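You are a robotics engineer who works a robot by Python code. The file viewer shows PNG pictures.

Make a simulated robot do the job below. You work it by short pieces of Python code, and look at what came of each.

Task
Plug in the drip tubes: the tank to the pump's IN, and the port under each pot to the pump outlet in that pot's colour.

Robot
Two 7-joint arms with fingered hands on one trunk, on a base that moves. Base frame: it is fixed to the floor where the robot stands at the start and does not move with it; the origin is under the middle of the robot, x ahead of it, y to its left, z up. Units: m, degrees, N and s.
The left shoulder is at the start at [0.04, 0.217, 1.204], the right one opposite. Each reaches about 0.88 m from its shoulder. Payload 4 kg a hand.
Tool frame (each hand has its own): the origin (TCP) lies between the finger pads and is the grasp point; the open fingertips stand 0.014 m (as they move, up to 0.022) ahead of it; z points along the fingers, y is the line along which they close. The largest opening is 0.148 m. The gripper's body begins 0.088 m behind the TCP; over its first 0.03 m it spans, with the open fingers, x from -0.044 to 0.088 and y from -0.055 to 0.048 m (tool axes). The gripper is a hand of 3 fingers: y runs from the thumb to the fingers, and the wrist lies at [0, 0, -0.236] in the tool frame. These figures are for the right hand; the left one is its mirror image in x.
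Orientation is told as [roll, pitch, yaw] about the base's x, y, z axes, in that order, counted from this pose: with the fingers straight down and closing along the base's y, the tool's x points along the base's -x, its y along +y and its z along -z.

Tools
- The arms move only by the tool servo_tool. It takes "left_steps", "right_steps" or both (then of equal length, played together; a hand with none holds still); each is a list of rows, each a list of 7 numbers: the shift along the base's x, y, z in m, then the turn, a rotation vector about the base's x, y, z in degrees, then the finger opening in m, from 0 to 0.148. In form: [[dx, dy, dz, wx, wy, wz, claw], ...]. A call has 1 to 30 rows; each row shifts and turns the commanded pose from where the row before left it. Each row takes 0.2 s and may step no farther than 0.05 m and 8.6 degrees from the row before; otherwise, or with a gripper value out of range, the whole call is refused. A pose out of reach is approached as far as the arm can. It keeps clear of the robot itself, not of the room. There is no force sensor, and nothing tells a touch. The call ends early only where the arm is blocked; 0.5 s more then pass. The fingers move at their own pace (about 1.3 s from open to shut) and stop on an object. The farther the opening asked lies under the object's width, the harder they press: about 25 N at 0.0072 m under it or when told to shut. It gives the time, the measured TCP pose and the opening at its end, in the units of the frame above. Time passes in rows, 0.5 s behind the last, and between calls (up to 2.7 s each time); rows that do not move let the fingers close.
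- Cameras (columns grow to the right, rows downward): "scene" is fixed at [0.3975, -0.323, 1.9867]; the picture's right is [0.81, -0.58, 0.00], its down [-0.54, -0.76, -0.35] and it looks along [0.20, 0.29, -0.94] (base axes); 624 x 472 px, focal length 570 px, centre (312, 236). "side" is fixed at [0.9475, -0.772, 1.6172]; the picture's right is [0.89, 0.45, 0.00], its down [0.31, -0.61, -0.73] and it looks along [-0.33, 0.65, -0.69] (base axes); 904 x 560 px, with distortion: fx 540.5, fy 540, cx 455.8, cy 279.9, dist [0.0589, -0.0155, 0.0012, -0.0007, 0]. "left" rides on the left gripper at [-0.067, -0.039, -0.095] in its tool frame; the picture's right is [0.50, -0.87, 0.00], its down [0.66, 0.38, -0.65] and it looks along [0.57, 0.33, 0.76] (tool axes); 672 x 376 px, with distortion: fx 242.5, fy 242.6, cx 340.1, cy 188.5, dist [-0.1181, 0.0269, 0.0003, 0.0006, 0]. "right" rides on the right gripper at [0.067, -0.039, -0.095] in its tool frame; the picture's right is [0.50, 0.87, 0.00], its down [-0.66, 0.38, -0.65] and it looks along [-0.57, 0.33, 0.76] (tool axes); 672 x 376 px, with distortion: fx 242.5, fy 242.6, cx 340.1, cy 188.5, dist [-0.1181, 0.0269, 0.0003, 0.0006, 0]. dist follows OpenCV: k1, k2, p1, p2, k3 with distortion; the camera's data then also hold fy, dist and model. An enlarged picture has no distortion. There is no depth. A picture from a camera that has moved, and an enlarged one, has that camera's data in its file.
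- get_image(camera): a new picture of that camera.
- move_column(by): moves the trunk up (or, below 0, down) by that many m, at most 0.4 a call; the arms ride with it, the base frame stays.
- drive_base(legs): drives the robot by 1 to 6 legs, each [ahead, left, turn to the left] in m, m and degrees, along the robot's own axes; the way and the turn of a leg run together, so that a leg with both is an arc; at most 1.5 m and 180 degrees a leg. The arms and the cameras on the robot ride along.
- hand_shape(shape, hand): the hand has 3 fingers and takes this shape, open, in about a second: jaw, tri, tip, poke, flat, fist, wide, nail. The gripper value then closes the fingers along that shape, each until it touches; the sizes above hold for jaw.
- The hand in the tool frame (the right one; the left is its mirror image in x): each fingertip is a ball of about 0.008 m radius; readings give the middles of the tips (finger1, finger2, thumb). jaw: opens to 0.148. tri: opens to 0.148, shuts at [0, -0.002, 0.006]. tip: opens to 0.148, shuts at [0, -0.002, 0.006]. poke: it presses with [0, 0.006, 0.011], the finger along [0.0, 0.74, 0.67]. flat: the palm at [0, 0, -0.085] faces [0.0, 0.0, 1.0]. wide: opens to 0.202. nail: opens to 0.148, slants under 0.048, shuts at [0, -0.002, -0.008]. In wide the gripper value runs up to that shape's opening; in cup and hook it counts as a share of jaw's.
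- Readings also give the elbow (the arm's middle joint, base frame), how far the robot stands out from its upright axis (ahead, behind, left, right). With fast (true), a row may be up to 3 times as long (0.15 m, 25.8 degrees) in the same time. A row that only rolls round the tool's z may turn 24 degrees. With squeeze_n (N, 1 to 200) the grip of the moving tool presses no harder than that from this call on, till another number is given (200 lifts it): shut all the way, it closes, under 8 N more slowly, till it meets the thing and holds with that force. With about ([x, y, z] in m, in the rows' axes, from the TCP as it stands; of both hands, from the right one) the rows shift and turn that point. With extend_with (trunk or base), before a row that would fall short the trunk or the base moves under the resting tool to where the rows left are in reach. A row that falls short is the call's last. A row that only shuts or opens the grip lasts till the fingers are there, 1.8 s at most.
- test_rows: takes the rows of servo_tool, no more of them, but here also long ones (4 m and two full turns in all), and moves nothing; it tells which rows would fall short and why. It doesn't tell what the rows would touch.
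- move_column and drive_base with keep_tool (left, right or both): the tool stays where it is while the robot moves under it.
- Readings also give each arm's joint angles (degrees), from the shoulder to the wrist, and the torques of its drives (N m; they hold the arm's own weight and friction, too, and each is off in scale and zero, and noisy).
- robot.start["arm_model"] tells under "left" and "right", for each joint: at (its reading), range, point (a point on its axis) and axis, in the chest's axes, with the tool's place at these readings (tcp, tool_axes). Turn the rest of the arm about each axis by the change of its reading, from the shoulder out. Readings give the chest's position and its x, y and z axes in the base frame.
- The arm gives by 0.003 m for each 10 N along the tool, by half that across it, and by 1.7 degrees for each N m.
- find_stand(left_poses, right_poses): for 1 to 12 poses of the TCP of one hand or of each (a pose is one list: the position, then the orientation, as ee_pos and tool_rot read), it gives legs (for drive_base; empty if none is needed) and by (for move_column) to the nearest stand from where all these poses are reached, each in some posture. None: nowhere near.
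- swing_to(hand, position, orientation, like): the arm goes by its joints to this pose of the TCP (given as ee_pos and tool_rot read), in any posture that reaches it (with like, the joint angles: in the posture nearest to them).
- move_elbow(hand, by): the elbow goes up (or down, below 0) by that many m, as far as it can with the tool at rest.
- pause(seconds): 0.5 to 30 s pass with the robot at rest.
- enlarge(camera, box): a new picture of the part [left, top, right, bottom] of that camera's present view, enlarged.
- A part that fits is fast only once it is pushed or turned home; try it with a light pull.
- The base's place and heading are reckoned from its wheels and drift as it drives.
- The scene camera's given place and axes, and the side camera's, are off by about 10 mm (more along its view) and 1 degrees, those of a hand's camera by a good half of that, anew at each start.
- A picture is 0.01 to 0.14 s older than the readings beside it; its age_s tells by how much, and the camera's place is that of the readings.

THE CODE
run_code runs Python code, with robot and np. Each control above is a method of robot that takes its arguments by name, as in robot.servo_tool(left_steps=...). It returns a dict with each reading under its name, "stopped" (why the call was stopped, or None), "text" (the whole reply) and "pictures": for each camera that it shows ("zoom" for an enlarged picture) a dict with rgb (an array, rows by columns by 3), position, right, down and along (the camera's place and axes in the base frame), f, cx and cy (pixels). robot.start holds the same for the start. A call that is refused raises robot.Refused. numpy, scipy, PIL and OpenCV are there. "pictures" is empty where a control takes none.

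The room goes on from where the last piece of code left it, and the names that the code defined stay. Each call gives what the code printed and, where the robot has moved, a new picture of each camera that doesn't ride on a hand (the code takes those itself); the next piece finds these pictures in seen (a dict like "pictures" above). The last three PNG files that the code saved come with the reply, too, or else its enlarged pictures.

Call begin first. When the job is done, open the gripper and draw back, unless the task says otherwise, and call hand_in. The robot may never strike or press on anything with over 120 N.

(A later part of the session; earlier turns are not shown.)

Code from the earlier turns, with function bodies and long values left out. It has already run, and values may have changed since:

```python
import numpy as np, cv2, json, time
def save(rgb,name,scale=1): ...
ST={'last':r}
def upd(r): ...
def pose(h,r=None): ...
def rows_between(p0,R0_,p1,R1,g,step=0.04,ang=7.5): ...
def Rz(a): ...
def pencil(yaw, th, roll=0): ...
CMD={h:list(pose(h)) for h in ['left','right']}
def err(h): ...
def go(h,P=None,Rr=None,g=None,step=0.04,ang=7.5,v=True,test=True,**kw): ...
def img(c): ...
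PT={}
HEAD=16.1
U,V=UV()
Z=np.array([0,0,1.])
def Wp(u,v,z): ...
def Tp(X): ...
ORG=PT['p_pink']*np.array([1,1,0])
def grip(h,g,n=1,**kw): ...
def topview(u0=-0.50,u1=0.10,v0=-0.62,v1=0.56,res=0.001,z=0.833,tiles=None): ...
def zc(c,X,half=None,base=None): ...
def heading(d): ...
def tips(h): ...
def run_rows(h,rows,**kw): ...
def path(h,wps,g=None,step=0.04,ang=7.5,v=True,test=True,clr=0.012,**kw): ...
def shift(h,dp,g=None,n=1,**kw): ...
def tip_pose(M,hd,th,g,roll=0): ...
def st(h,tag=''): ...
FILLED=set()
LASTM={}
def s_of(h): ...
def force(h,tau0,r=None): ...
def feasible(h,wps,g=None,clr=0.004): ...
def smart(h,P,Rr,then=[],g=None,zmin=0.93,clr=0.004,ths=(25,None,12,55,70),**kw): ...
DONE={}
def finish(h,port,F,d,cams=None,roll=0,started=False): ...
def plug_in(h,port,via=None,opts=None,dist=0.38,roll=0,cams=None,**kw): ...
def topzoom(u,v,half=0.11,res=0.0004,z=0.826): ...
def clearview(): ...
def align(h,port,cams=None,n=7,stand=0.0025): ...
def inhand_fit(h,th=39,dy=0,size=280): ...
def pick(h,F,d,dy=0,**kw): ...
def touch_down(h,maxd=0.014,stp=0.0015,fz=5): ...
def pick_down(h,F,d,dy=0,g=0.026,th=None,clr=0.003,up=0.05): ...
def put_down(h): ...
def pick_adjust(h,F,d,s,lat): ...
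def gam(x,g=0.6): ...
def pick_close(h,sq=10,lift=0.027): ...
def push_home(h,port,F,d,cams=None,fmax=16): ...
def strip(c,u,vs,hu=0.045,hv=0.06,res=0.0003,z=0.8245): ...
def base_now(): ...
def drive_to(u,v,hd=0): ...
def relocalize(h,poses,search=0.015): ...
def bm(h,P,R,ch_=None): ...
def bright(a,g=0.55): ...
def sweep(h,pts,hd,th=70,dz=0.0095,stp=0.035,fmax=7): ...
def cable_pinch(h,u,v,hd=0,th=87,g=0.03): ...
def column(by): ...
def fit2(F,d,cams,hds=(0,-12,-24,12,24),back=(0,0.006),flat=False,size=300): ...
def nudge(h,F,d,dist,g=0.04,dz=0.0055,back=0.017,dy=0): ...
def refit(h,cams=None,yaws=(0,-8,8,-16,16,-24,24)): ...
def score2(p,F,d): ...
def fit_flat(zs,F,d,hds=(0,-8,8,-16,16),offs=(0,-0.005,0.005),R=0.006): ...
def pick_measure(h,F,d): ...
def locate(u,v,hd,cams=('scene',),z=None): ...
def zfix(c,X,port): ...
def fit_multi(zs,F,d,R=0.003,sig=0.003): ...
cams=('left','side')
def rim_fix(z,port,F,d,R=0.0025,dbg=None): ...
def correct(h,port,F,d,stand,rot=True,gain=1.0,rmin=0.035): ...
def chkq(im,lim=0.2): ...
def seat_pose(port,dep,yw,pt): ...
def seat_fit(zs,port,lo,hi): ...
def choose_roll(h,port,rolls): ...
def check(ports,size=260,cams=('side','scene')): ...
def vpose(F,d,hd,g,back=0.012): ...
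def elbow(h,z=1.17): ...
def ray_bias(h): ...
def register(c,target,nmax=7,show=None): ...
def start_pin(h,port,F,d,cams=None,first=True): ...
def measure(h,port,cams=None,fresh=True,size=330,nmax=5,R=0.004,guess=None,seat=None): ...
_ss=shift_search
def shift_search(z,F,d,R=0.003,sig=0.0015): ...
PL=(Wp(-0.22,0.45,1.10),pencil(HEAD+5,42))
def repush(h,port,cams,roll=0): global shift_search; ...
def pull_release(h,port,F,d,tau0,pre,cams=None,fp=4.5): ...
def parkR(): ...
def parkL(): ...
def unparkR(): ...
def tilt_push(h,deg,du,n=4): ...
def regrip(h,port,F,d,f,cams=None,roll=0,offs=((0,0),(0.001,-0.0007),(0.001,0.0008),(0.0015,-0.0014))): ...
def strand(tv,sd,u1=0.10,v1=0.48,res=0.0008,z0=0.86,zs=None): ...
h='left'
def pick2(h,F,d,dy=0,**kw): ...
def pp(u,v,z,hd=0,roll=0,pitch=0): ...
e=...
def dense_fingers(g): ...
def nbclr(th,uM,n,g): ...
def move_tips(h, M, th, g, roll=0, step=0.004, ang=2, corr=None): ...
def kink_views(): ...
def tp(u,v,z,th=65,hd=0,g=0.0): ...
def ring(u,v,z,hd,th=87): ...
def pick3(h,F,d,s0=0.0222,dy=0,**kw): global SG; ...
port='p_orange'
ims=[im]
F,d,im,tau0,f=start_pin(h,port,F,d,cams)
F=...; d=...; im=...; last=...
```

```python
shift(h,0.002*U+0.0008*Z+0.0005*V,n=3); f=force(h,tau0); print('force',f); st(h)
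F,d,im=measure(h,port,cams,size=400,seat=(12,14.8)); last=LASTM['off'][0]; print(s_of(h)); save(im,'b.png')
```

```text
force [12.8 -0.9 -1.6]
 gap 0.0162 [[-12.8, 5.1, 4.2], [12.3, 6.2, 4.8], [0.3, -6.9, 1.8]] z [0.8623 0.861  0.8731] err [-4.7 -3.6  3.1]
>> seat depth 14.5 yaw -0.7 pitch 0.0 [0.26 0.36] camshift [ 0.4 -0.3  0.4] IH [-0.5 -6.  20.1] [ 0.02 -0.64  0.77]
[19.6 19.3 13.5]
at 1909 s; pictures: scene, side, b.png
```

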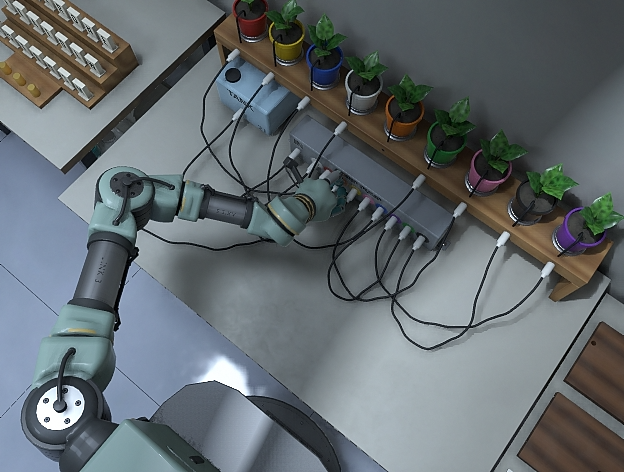

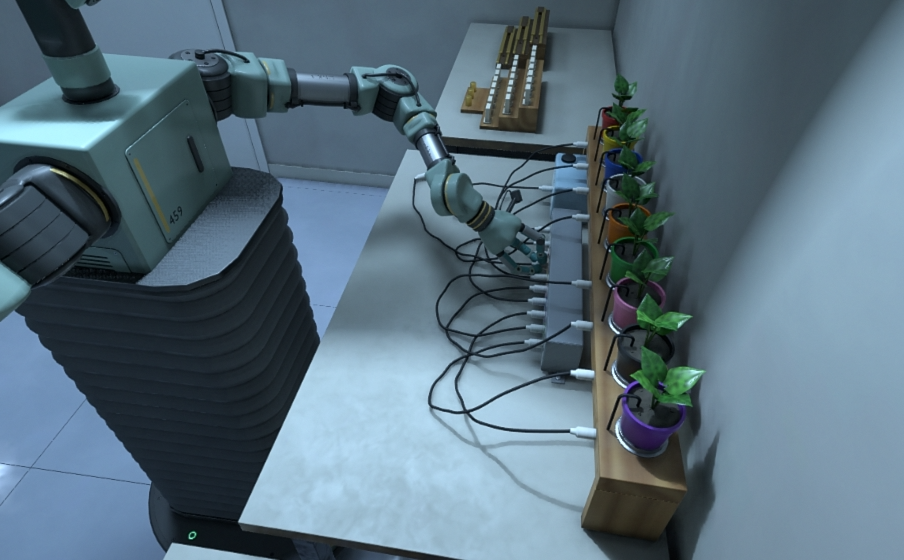

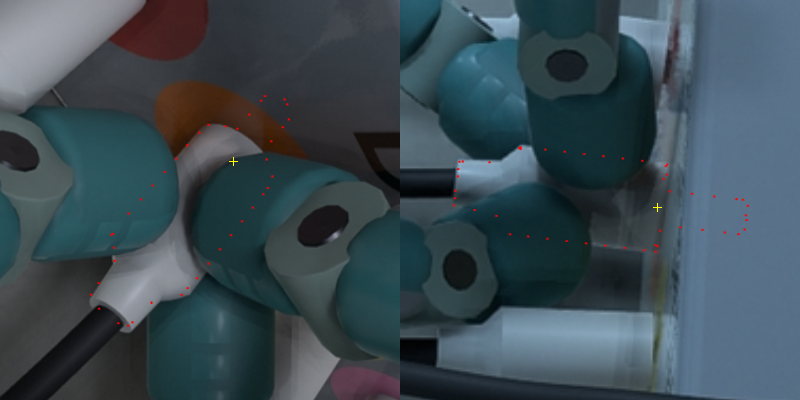

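```python
shift(h,-0.0065*U,n=4); f=force(h,tau0); print(f)
for i in range(4):
    if f[0]<-4: break
    shift(h,-0.001*U); f=force(h,tau0); print(f)
F,d,im=measure(h,port,cams,size=400,seat=(10,14.8)); ims=[im]
shift(h,0.001*U)
grip(h,0.019); FILLED.add(port); st(h); print(force(h,tau0))
shift(h,-0.004*U+0.006*Z,n=3); shift(h,-0.004*U+0.016*Z,n=3); shift(h,-0.008*U-0.02*V+0.025*Z,n=3); shift(h,-0.015*U-0.01*V+0.04*Z,n=3)
F,d,im=measure(h,port,cams,size=400,seat=(10,14.8)); ims.append(im); DONE[port]=LASTM['off'].round(2)
save(np.vstack(ims),'b.png')
parkL()
im=check(['p_orange','p_red','p_yellow','p_white','s_white','p_pink']); save(im,'c.png')
save(topview(-0.45,0.10,-0.30,0.56,res=0.0008),'a.png')
```

```text
[0.7 1.8 1.5]
[-0.8  1.9  1.3]
[-4.3  2.  -0.7]
>> seat depth 14.3 yaw -1.5 pitch 2.0 [0.29 0.38] camshift [-0.8 -0.6 -0.1] IH [ 0.4 -6.2 21.8] [ 0.04 -0.66  0.75]
 gap 0.0193 [[-15.1, 9.8, 5.6], [14.0, 10.5, 6.6], [-0.2, -17.0, 5.9]] z [0.8596 0.8583 0.8802] err [-0.4 -0.8  4.9]
[-1.9  1.2 -1.2]
>> seat depth 14.3 yaw 0.8 pitch -0.7 [0.66 0.61] camshift [ 1.7 -0.6  1. ] IH [-30.4  39.4  98.8] [-0.   -0.62  0.78]
left at [-0.2214  0.4508  1.1078] err [-1.6  0.3  7.8] [-0.  -0.4  0.1] q [  98   98  -85  103  101  -65 -151]
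p_orange [14.5  1.5  0. ] fit [14.39  0.03 -0.12] [0.53 0.44]
p_red [13.6 -0.8  0. ] fit [13.72 -0.25  0.04] [0.57 0.41]
p_yellow [14.   2.3  0.5] fit [13.83  0.12 -0.02] [0.6 0.4]
p_white [14.6 -0.8  2. ] fit [14.29  0.21 -0.46] [0.53 0.42]
s_white [13.8  1.5  0. ] fit [13.94  0.27  0.27] [0.62 0.4 ]
p_pink [14.5  1.5  0. ] fit [14.38  0.02  0.01] [0.63 0.51]
at 1922 s; pictures: scene, side, b.png, c.png, a.png
```

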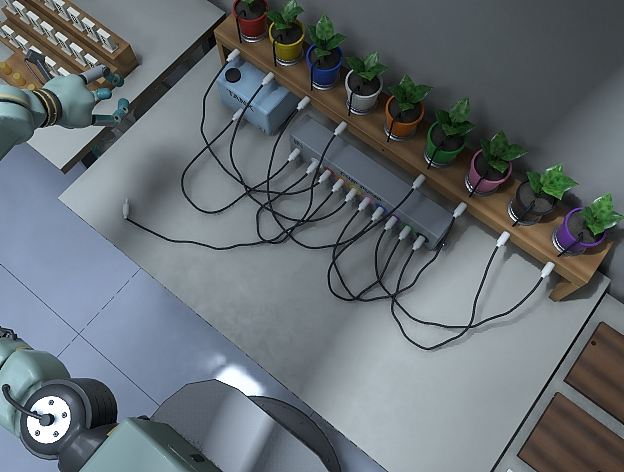

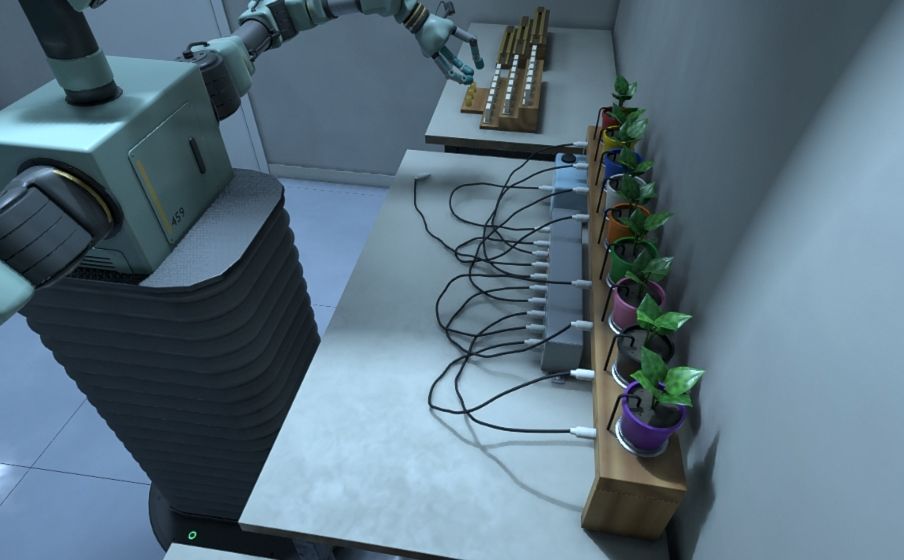

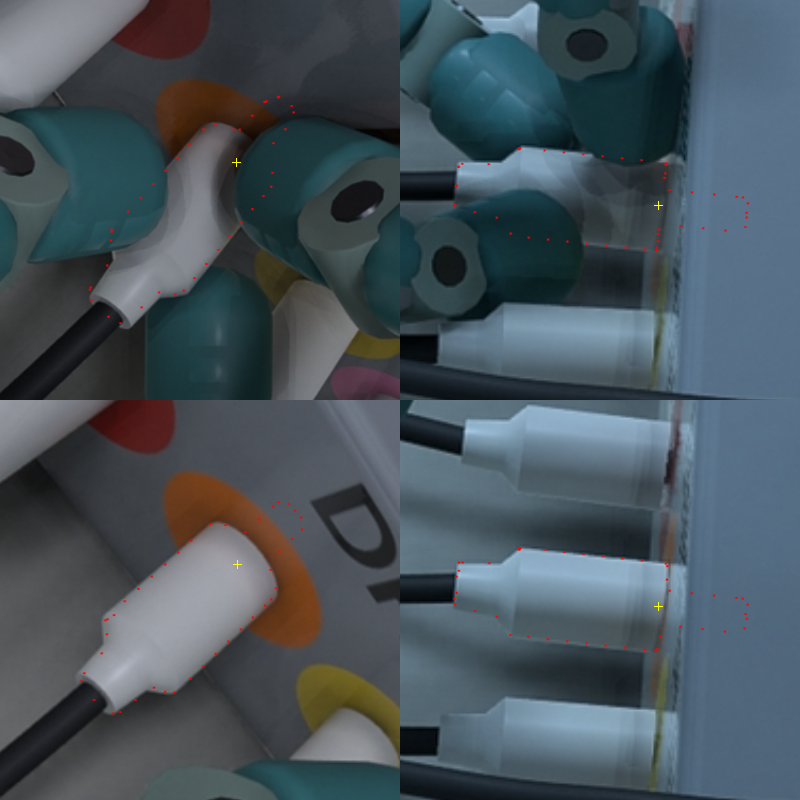

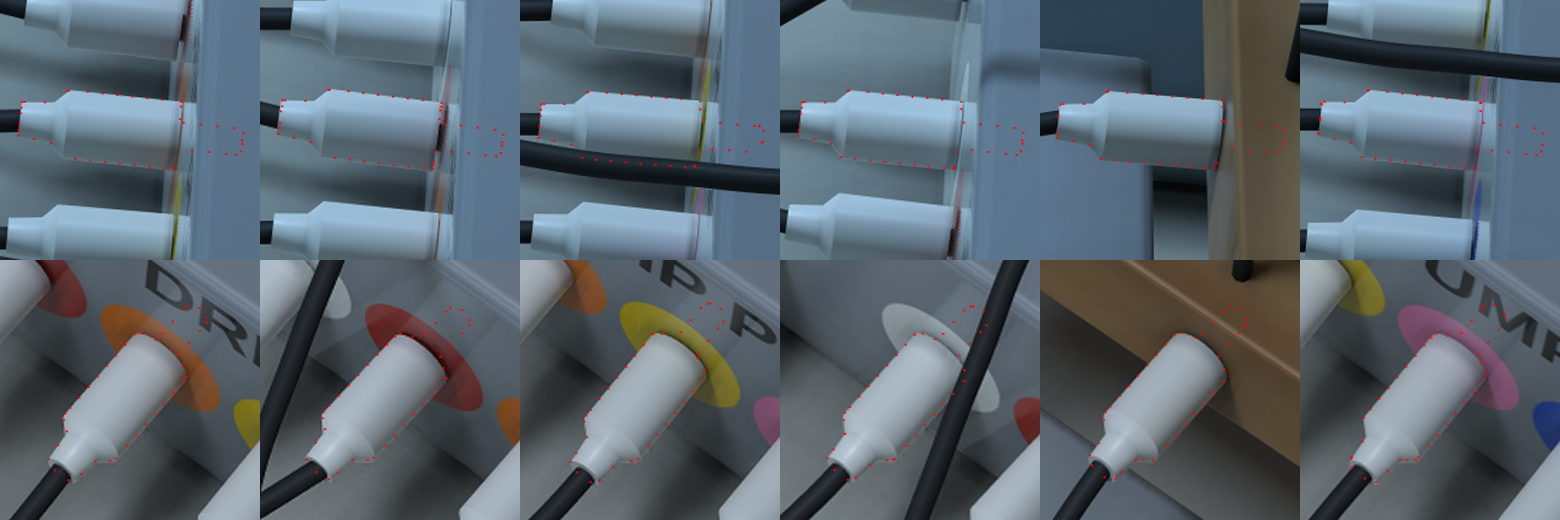

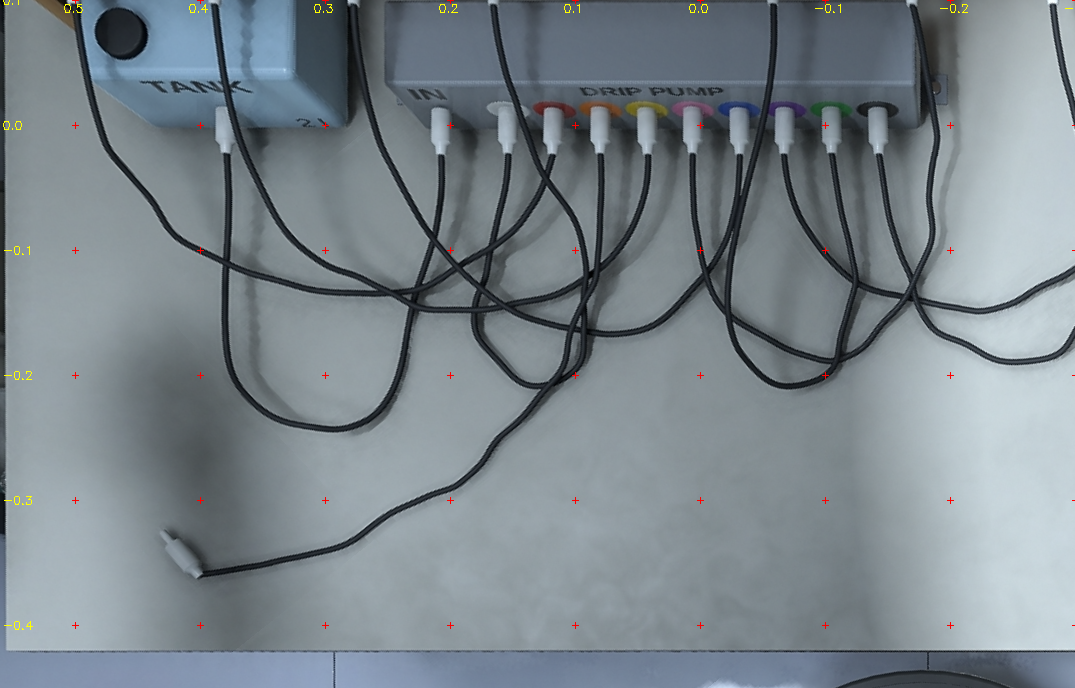

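```python
tv=topview(-0.43,-0.22,0.15,0.50,res=0.0004,z=0.824,tiles=[[80,170,240,291]]); save(tv,'a.png')
path(h,[(Wp(-0.28,0.38,1.0),pencil(HEAD+5,65))],g=0.03,clr=0.005)
```

```text
left at [-0.2817  0.3807  1.0037] err [-1.9  0.1  3.7] [ 0.1 -0.1  0.2] q [  89   96  -86  114  105  -83 -132]
at 1923 s; pictures: scene, side, a.png
```

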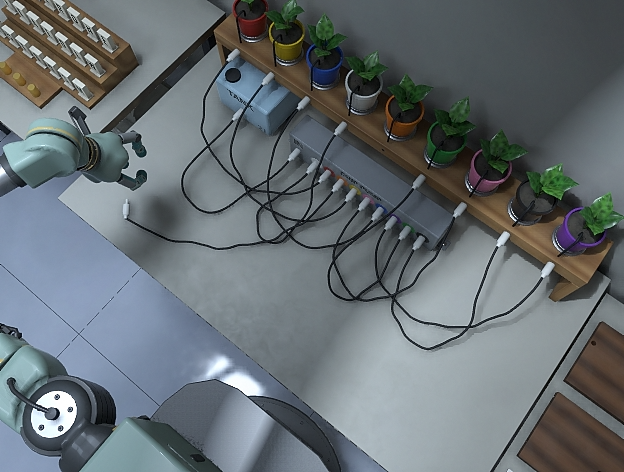

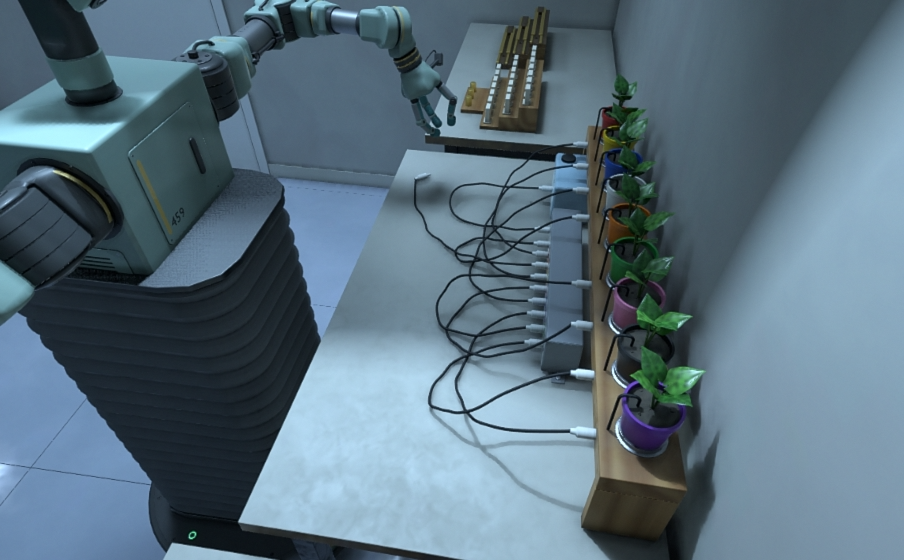

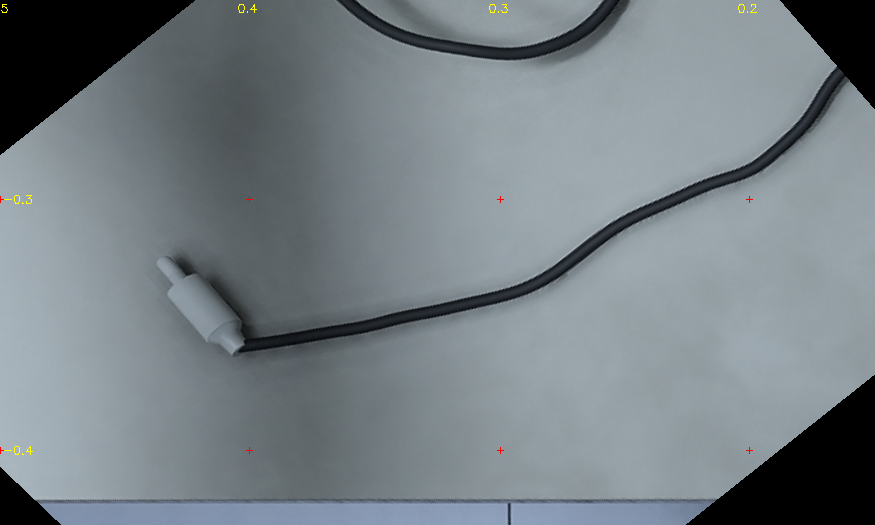

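```python
cable_pinch(h,-0.3505,0.35,hd=10)
shift(h,0*Z,g=0.012,squeeze_n=8); shift(h,0*Z,g=0.0,squeeze_n=8); upd(robot.pause(seconds=0.5)); st(h)
shift(h,0.0045*Z,n=2)
shift(h,0.02*U-0.08*V,n=10); st(h)
save(img(h)['rgb'],'b.png'); save(zc('side',Wp(-0.33,0.3,0.83),70)['rgb'],'a.png')
```

```text
left at [-0.3532  0.3487  0.8964] err [-0.2 -0.9  1.7] [ 0.4 -0.   0.1] q [  78   91  -91  114  109  -90 -120]
[(0.8353, -0.6), (0.8341, 0.2), (0.8325, 0.4), (0.832, 0.7), (0.8303, 0.6), (0.8289, -1.4), (0.8285, -3.2), (0.8285, -5.6)]
 gap 0.0302 [[-20.0, 11.5, 6.3], [20.2, 10.4, 4.6], [-0.2, -23.1, 6.2]] z [0.8278 0.8293 0.8297] err [ 1.2 -1.4  5.9]
 gap 0.0 [[-5.3, 3.9, 8.6], [4.6, 4.0, 7.7], [-0.3, -4.8, 6.9]] z [0.8289 0.8298 0.8311] err [-0.1 -1.2  9. ]
 gap 0.0 [[-4.3, 4.1, 7.1], [4.0, 4.9, 6.6], [0.6, -2.6, 6.8]] z [0.8297 0.8301 0.8304] err [-0.8  0.2  3.8]
at 1938 s; pictures: scene, side, b.png, a.png
```

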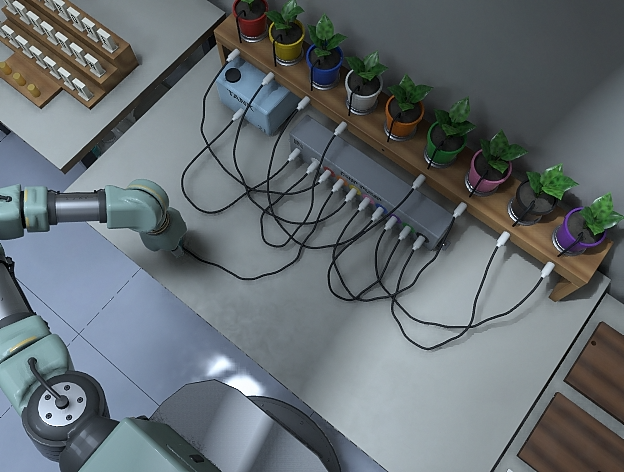

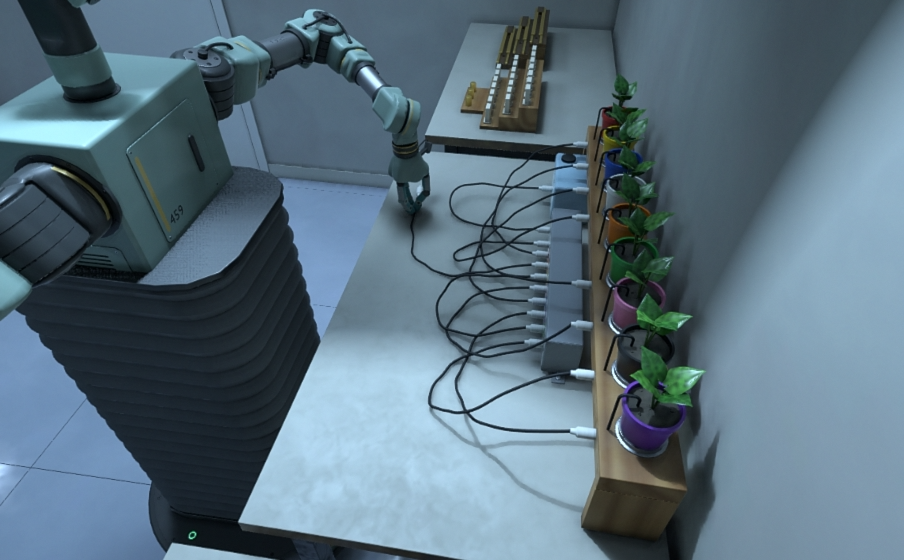

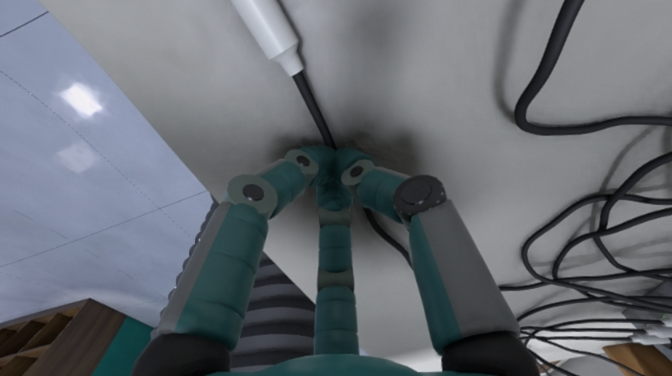

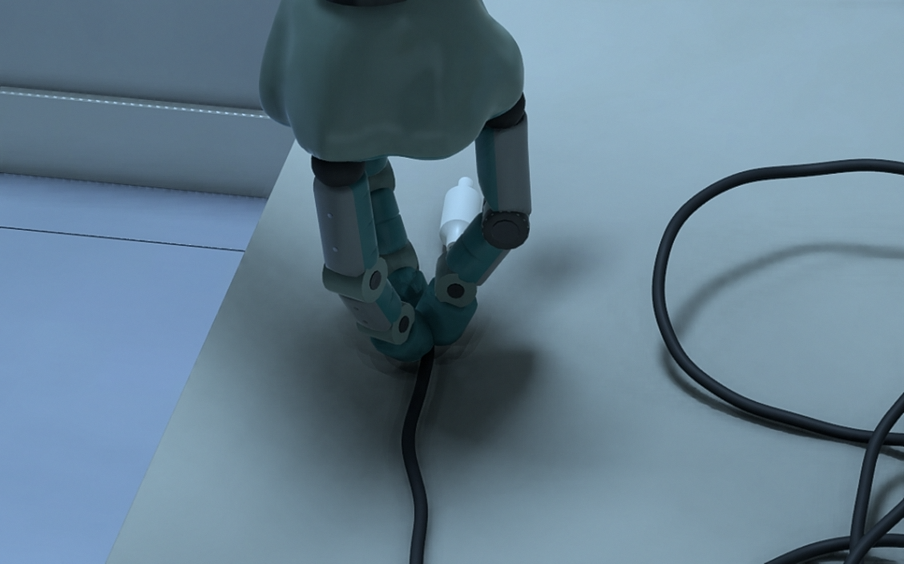

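```python
shift(h,-0.0005*Z,g=0.025); upd(robot.pause(seconds=0.5)); shift(h,0.05*Z,n=3)
path(h,[(Wp(-0.25,0.36,1.02),pencil(HEAD+5,60)),PL],g=0.026,clr=0.005)
save(topview(-0.45,0.10,-0.30,0.56,res=0.0008),'a.png')
```

```text
left at [-0.2198  0.4484  1.1062] err [ 0.6 -1.5  6.2] [ 0. -0. -0.] q [  88   98  -76  102  101  -63 -151]
at 1943 s; pictures: scene, side, a.png
```

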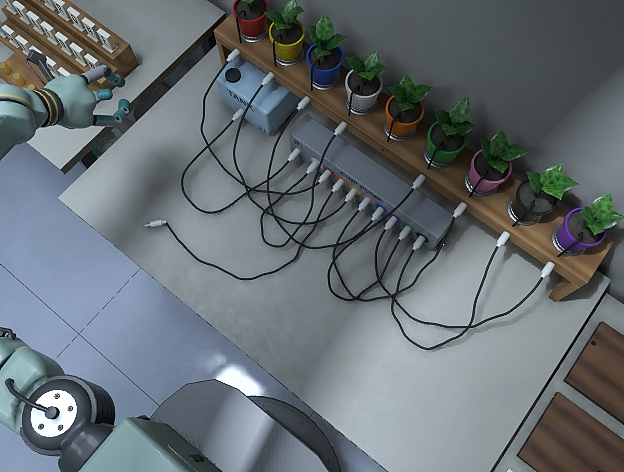

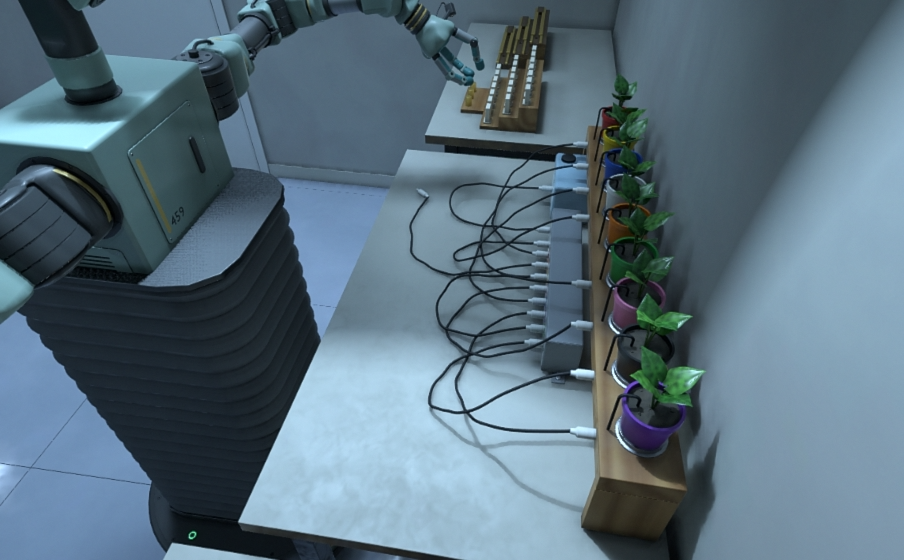

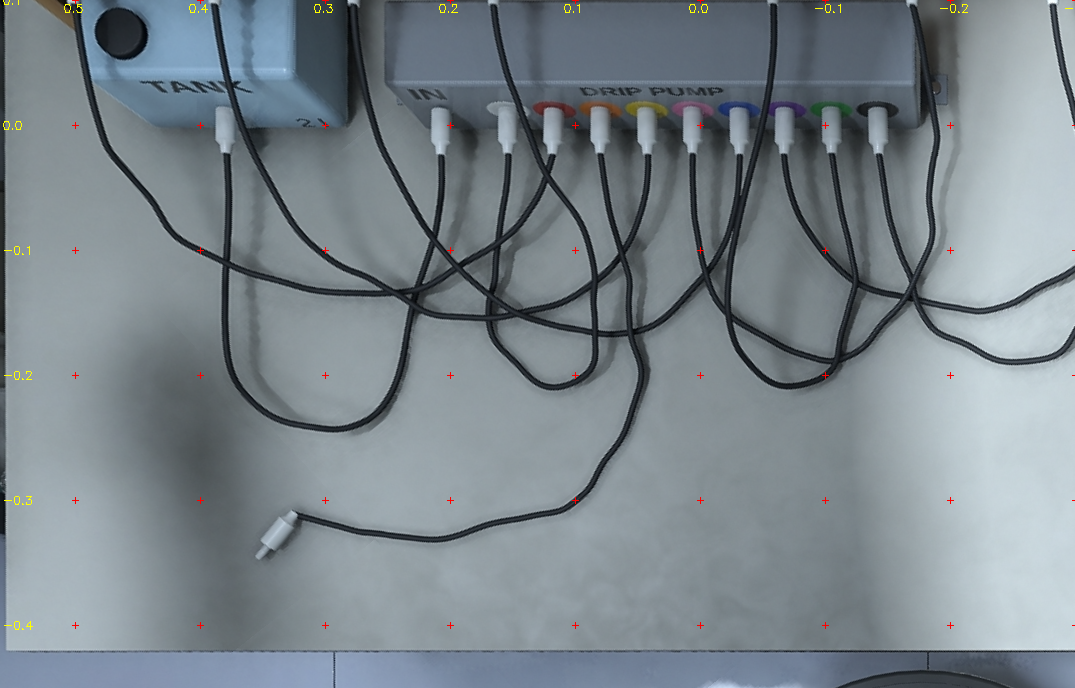

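```python
F,d,im=locate(-0.338,0.344,140,cams=('scene',)); save(im,'a.png')
hd0=heading(d)-90
P,Rr=vpose(F,d,hd0,0.04,back=0.013)
C=F-0.034*d; ang=(HEAD+76)-heading(d); ang=(ang+180)%360-180; print(ang)
arc=[(C+Rz(a)@(P-C),Rz(a)@Rr) for a in np.linspace(0,ang,7)[1:]]
print(feasible(h,[(P+0.07*Z,Rr),(P+0.006*Z,Rr)]+[(p+0.003*Z,R) for p,R in arc],0.04,0.002))
```

```text
plug [-0.3351  0.3471  0.828 ] hd 140.3 [0.74] sc 0.91
-64.27803443506875
(True, 'every row is in reach')
at 1943 s; pictures: scene, side, a.png
```

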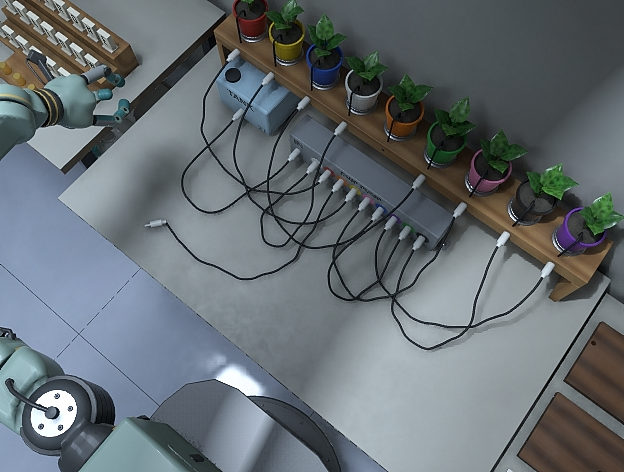

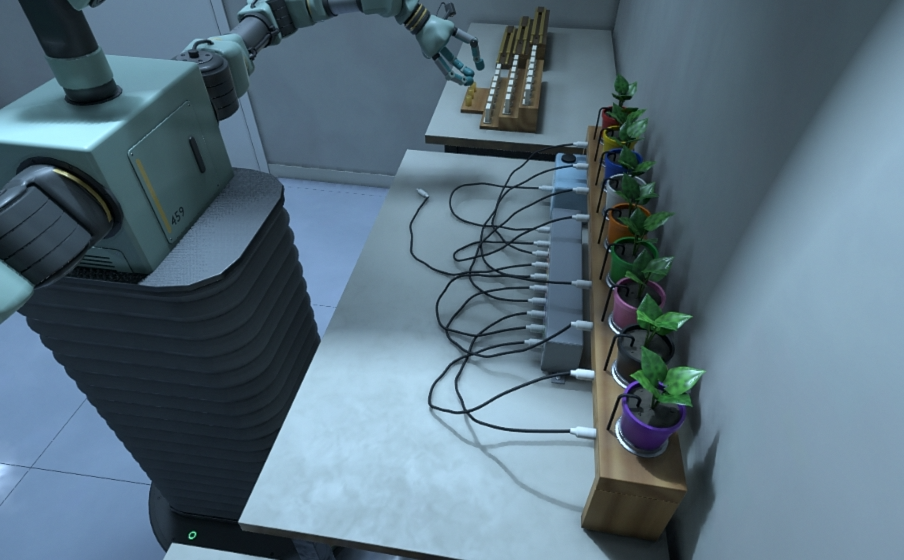

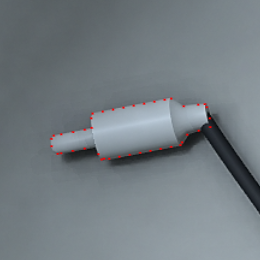

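```python
P,Rr=vpose(F,d,hd0,0.034,back=0.010)
smart(h,P+0.06*Z,Rr,then=[(P+0.002*Z,Rr)],g=0.034,clr=0.002,ths=(None,70,55))
e=err(h)[0]/1000
go(h,P+0.015*Z-0.7*e,Rr,clr=0.002,step=0.015,v=False); st(h)
F2,d2,im=locate(Tp(F)[0],Tp(F)[1],heading(d)-HEAD,cams=('left',)); save(im,'a.png'); save(img(h)['rgb'],'b.png')
print(Tp(tips(h)))
```

```text
[(None, 'clr'), (70, 'clr'), (55, 'clr')]
Traceback (most recent call last):
  File "code293", line 2, in <module>
    smart(h,P+0.06*Z,Rr,then=[(P+0.002*Z,Rr)],g=0.034,clr=0.002,ths=(None,70,55))
    ~~~~~^^^^^^^^^^^^^^^^^^^^^^^^^^^^^^^^^^^^^^^^^^^^^^^^^^^^^^^^^^^^^^^^^^^^^^^^
  File "code58", line 22, in smart
    print(msgs); raise RuntimeError('no way')
                 ^^^^^^^^^^^^^^^^^^^^^^^^^^^^
RuntimeError: no way
at 1943 s; pictures: none, as the robot has not moved
```

```python
smart(h,P+0.06*Z,Rr,then=[(P+0.006*Z,Rr)],g=0.034,clr=0.002,ths=(None,70,55))
e=err(h)[0]/1000
go(h,P+0.015*Z-0.7*e,Rr,clr=0.002,step=0.015,v=False); st(h)
F2,d2,im=locate(Tp(F)[0],Tp(F)[1],heading(d)-HEAD,cams=('left',)); save(im,'a.png'); save(img(h)['rgb'],'b.png')
print(Tp(tips(h)))
```

```text
left at [-0.3306  0.3388  0.8982] err [-0.9  0.9  3.4] [ 0.3  0.3 -0. ] q [ 70  85 -82 110 113 -95 -76]
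 gap 0.0348 [[-21.9, 12.3, 6.1], [22.3, 11.9, 5.6], [0.1, -25.0, 6.0]] z [0.8457 0.8459 0.8457] err [-1.4 -0.5  4.3]
plug [-0.332   0.3473  0.828 ] hd 139.9 [0.45] sc 0.62
[[-0.3557  0.3414  0.8457]
 [-0.3214  0.3134  0.8459]
 [-0.3149  0.356   0.8457]]
at 1947 s; pictures: scene, side, a.png, b.png
```

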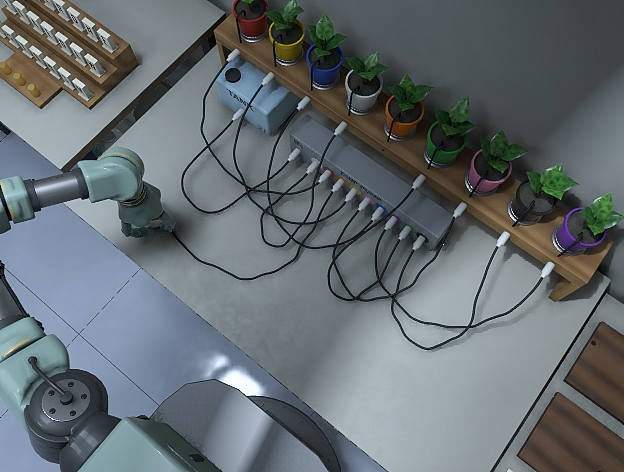

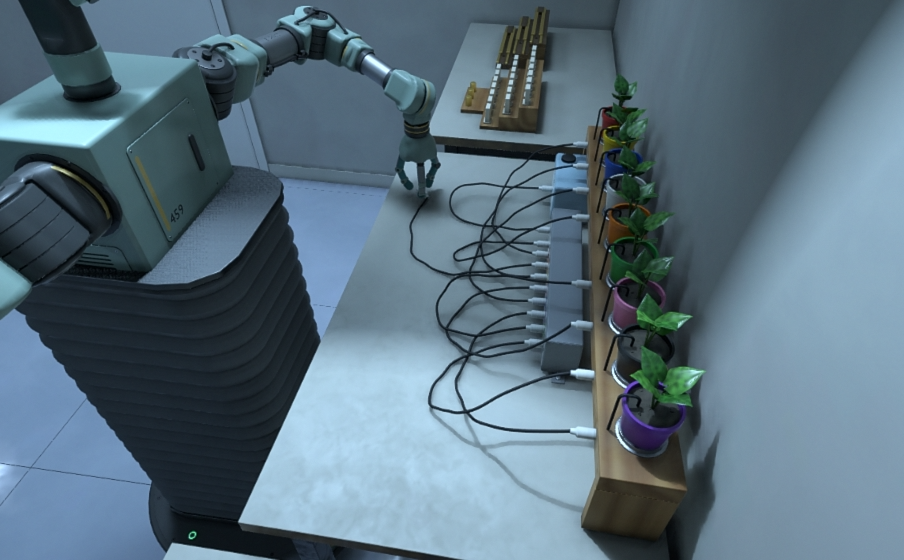

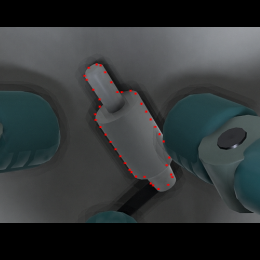

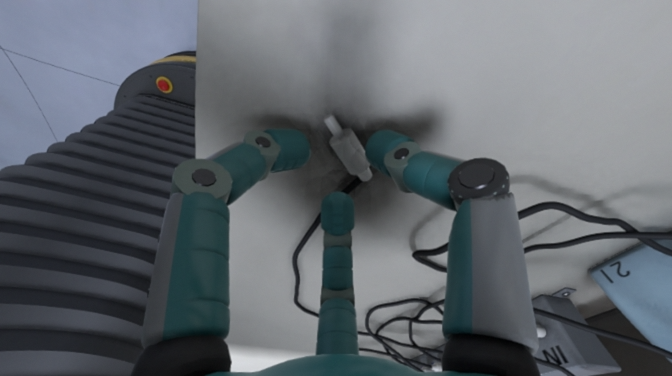

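```python
shift(h,0.0035*U+0.0005*V-0.0145*Z,n=4); st(h)
shift(h,0*Z,g=0.023,squeeze_n=4); upd(robot.pause(seconds=0.5)); st(h)
P,Rr=CMD[h]; C=F2-0.034*d2-np.r_[err(h)[0][:2]/1000*0,0]
arc=[(C+Rz(a)@(P-C),Rz(a)@Rr) for a in np.linspace(0,ang-3,12)[1:]]
rows=[]; p0,R0_=P,Rr
for p,R in arc: rows+=rows_between(p0,R0_,p,R,0.023,0.02,8); p0,R0_=p,R
run_rows(h,rows); st(h); a=img(h)['rgb']
grip(h,0.036); shift(h,0.05*Z,n=3)
save(np.vstack([a,img(h)['rgb']]),'b.png')
path(h,[(Wp(-0.25,0.38,1.02),pencil(HEAD+5,60)),PL],g=0.026,clr=0.005)
save(topview(-0.43,-0.22,0.15,0.50,res=0.0004,z=0.824,tiles=[[80,170,240,291]]),'a.png')
```

```text
gap 0.0348 [[-21.9, 12.3, 6.1], [22.3, 11.9, 5.6], [0.1, -25.0, 6.0]] z [0.8311 0.8314 0.8311] err [-0.  -0.7  4.2]
 gap 0.0203 [[-14.8, 9.5, 4.9], [14.4, 9.1, 4.9], [-0.1, -17.7, 6.4]] z [0.8324 0.8322 0.8308] err [-0.  -0.5  4.3]
 gap 0.0219 [[-17.5, 9.6, 5.2], [15.9, 10.4, 6.0], [-0.1, -19.8, 5.7]] z [0.8319 0.8311 0.8314] err [-0.2 -1.1  4.2]
left at [-0.2185  0.4503  1.1042] err [1.3 0.7 4.2] [ 0.5 -0.2  0.2] q [  75   98  -66  102  100  -59 -152]
at 1957 s; pictures: scene, side, b.png, a.png
```

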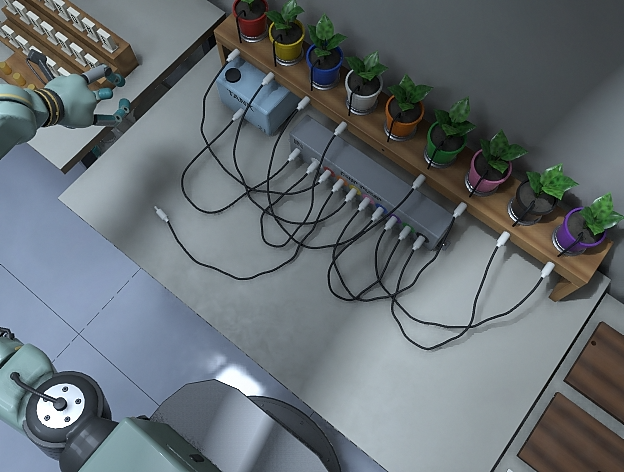

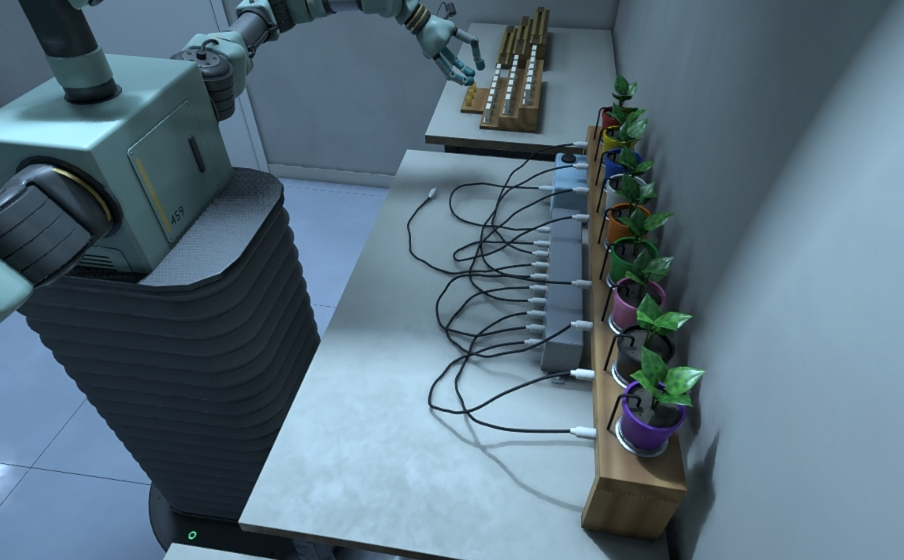

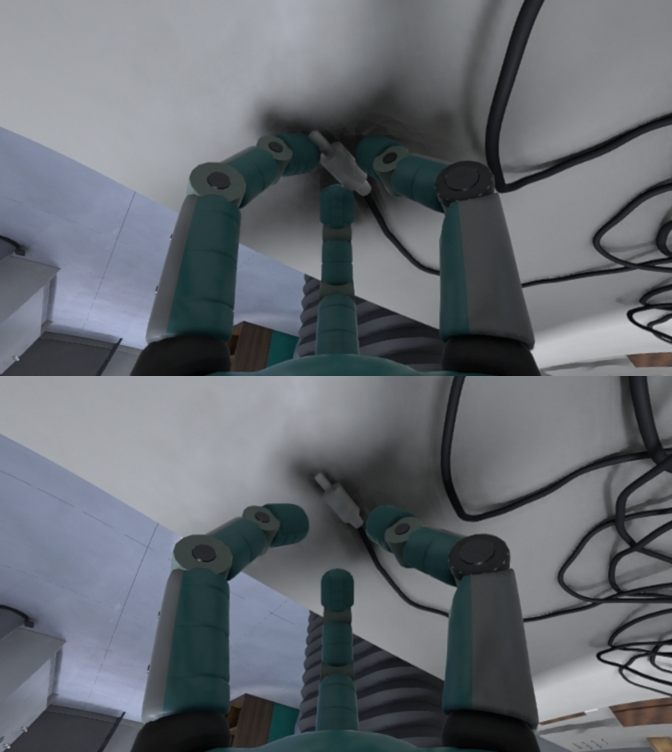

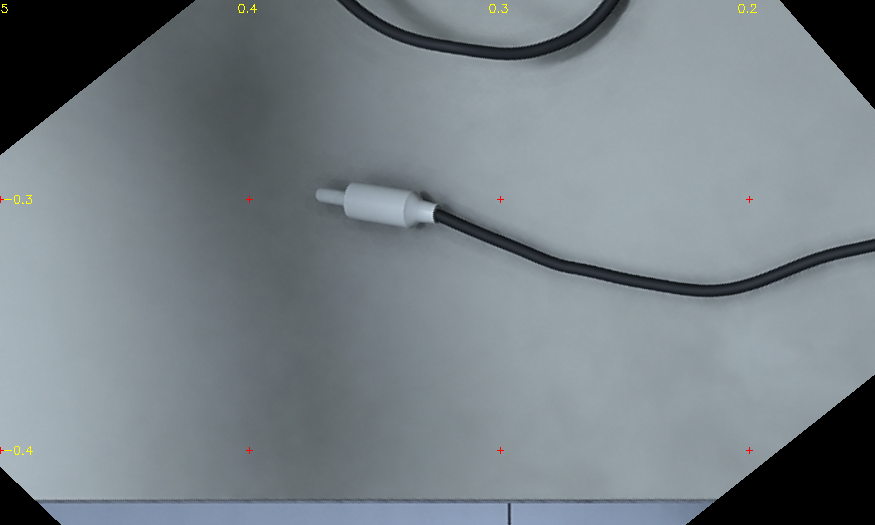

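```python
GP=0.010; THP=42
def rp_pose(port,s,n,dv=0,corr=np.zeros(3),roll=0):
    P,Rr=tip_pose(PT[port]-s*U+n*Z+dv*V,HEAD,THP,GP,roll); return P-corr,Rr
def wide_measure(port,seat=(12.5,14.8),size=400):
    global shift_search
    old=shift_search; shift_search=lambda z,F,d: _ss(z,F,d,0.005,0.003)
    try: return measure(h,port,cams,size=size,seat=seat)
    finally: shift_search=old
def tiprel(port):
    T=tips(h)+(LASTM['p']-pose(h)[0]); return (Tp(T)-Tp(PT[port]))*1000
port='p_yellow'
w=[(Wp(-0.15,0.15,1.06),pencil(HEAD-5,42)),rp_pose(port,0.06,0.09,-0.005),rp_pose(port,0.042,0.02)]
print(feasible(h,w+[rp_pose(port,0.036,0.001),rp_pose(port,0.022,0.001)],GP,0.002))
path(h,w[:2],g=GP,clr=0.005); path(h,w[2:],g=GP,step=0.015,clr=0.004); st(h)
F,d,im=wide_measure(port); save(im,'a.png'); print(tiprel(port).round(1)); print(Tp(ORG+LASTM['p']-pose(h)[0]))
save(zc('side',Wp(-0.07,0.04,0.87),80)['rgb'],'b.png')
```

```text
(False, 'clr')
left at [-0.0606  0.031   0.9633] err [-0.6 -0.2  3.4] [0.2 0.1 0.2] q [ 73  41 -81 112  58 -91 -79]
left at [-0.0418  0.0345  0.8937] err [ 0.6 -1.4  3.8] [0.2 0.1 0.2] q [ 66  39 -83 103  47 -80 -83]
 gap 0.0092 [[-10.4, 5.6, 5.2], [10.6, 6.7, 6.2], [-0.2, -13.0, 6.1]] z [0.8861 0.8845 0.8993] err [ 0.6 -1.4  3.8]
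>> seat depth 14.0 yaw 0.8 pitch 2.0 [0.48 0.61] camshift [-1.  -0.9 -0.1] IH [-2.6 -4.  53.2] [-0.02 -0.69  0.72]
[[-42.    7.7  24.7]
 [-42.  -13.3  23.2]
 [-28.9  -2.5  37.9]]
[-0.0002 -0.0012 -0.0003]
at 1962 s; pictures: scene, side, a.png, b.png
```

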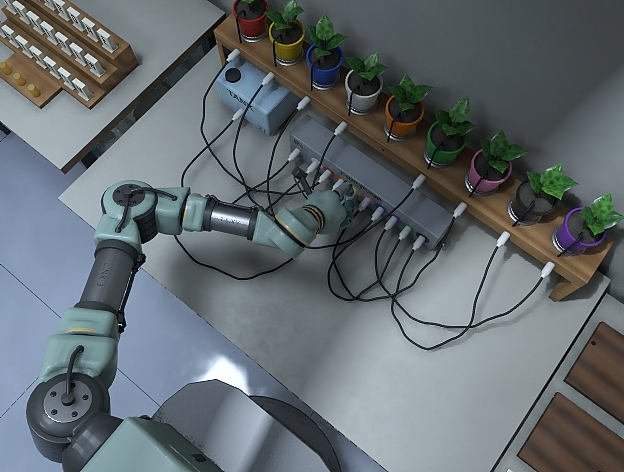

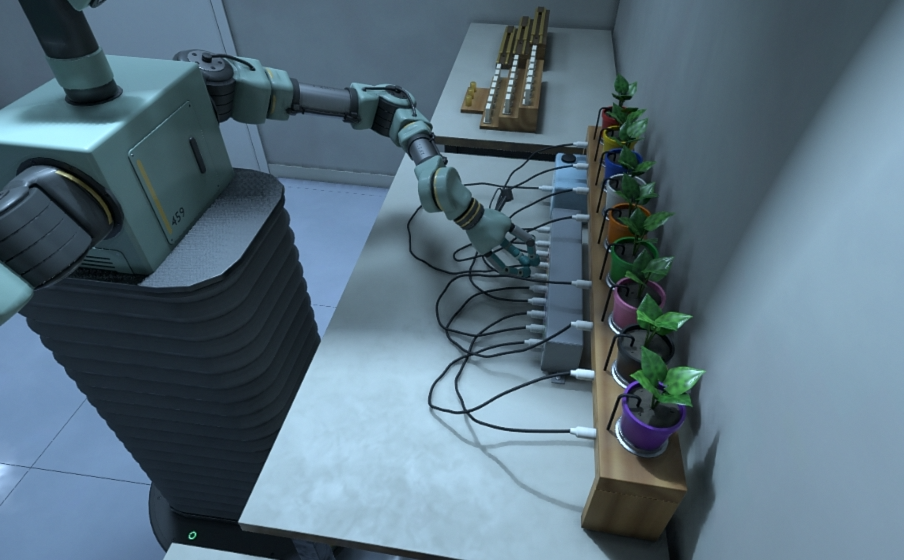

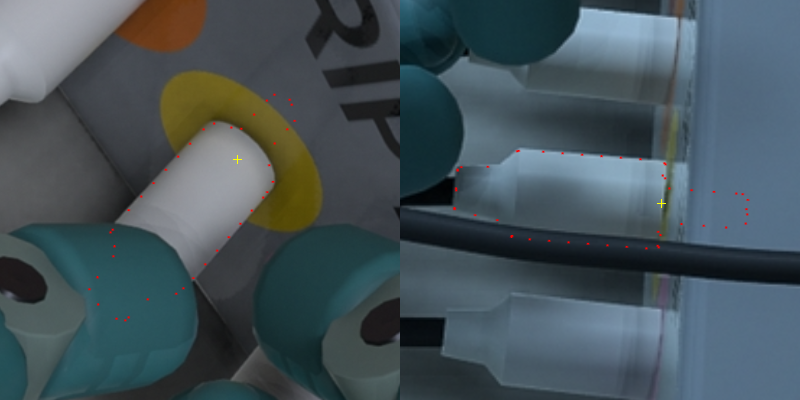

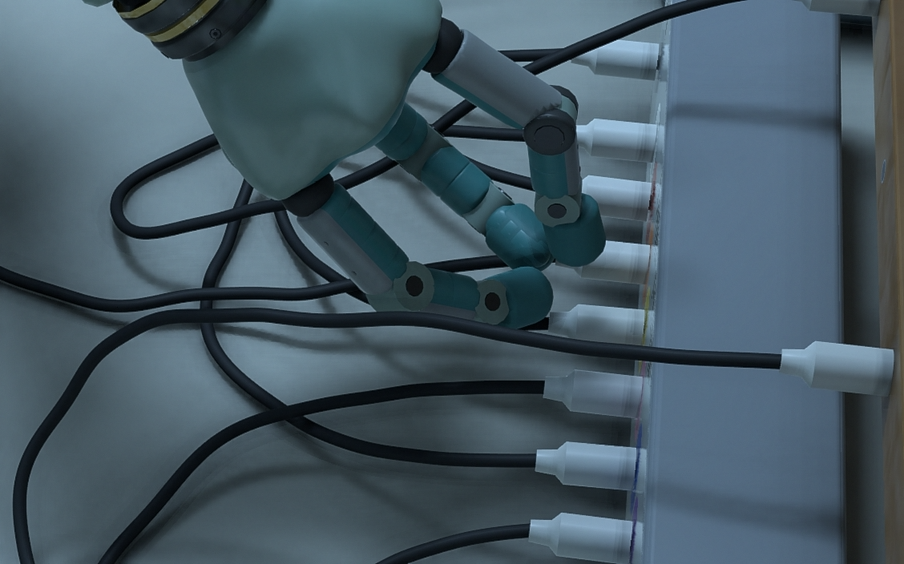

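```python
GP=0.012
grip(h,GP)
def goto_tips(port,target,step=0.006,gain=1.0):
    M=tiprel(port)[:2].mean(0); dl=(np.array(target)-M)/1000*gain
    v_=dl[0]*U+dl[1]*V+dl[2]*Z; shift(h,v_,n=max(1,int(np.ceil(np.linalg.norm(v_)/step))))
def press(port,fgoal=8,show=True):
    F,d,im=wide_measure(port); goto_tips(port,(-41,0.3,12))
    F,d,im=wide_measure(port); print(tiprel(port).round(1).tolist()); goto_tips(port,(-39,0.3,1.2),step=0.004)
    F,d,im=wide_measure(port); print(tiprel(port).round(1).tolist()); ims=[im]
    tau0=ST['last'][h+'_joint torques']; goto_tips(port,(-30,0,1.0),step=0.003); print(force(h,tau0))
    tot=0
    for i in range(4):
        shift(h,0.002*U,n=2); tot+=0.002; f=force(h,tau0); print('f',f)
        if f[0]>fgoal: break
    F,d,im=wide_measure(port); print(tiprel(port).round(1).tolist()); ims.append(im); st(h)
    save(np.vstack(ims),'a.png'); return tau0,tot
tau0,tot=press(port)
```

```text
>> seat depth 14.3 yaw 1.5 pitch 1.3 [0.47 0.6 ] camshift [-0.2 -1.4  0.6] IH [-2.9 -3.7 53.1] [-0.03 -0.68  0.73]
>> seat depth 14.7 yaw 2.9 pitch 0.6 [0.45 0.57] camshift [-0.4 -1.3  0.5] IH [ -0.9 -12.3  44.4] [-0.05 -0.68  0.74]
[[-41.1, 11.4, 11.7], [-41.0, -12.6, 11.5], [-27.2, -1.0, 26.1]]
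>> seat depth 14.3 yaw 1.5 pitch 2.0 [0.35 0.54] camshift [-0.7 -2.1  0.9] IH [  0.7 -18.5  38.6] [-0.03 -0.69  0.72]
[[-41.3, 13.2, 3.0], [-41.2, -10.8, 2.8], [-27.4, 0.8, 17.4]]
[ 0.7 -0.8  1. ]
f [0.  0.1 1.9]
f [ 4.8 -0.5  0.7]
f [ 5.8 -0.1  1.5]
f [ 6.  -0.3  0.9]
>> seat depth 14.3 yaw 2.2 pitch 1.3 [0.31 0.44] camshift [-2.  -1.8  0.1] IH [-0.8 -9.2 22.8] [-0.04 -0.69  0.73]
[[-22.2, 12.6, -1.4], [-22.0, -13.5, -1.6], [-10.2, -0.9, 15.3]]
 gap 0.0117 [[-13.6, 7.0, 6.9], [12.5, 6.9, 7.1], [-0.1, -13.5, 4.6]] z [0.8605 0.8604 0.8772] err [-1.8 -1.7  4.4]
at 1970 s; pictures: scene, side, a.png
```

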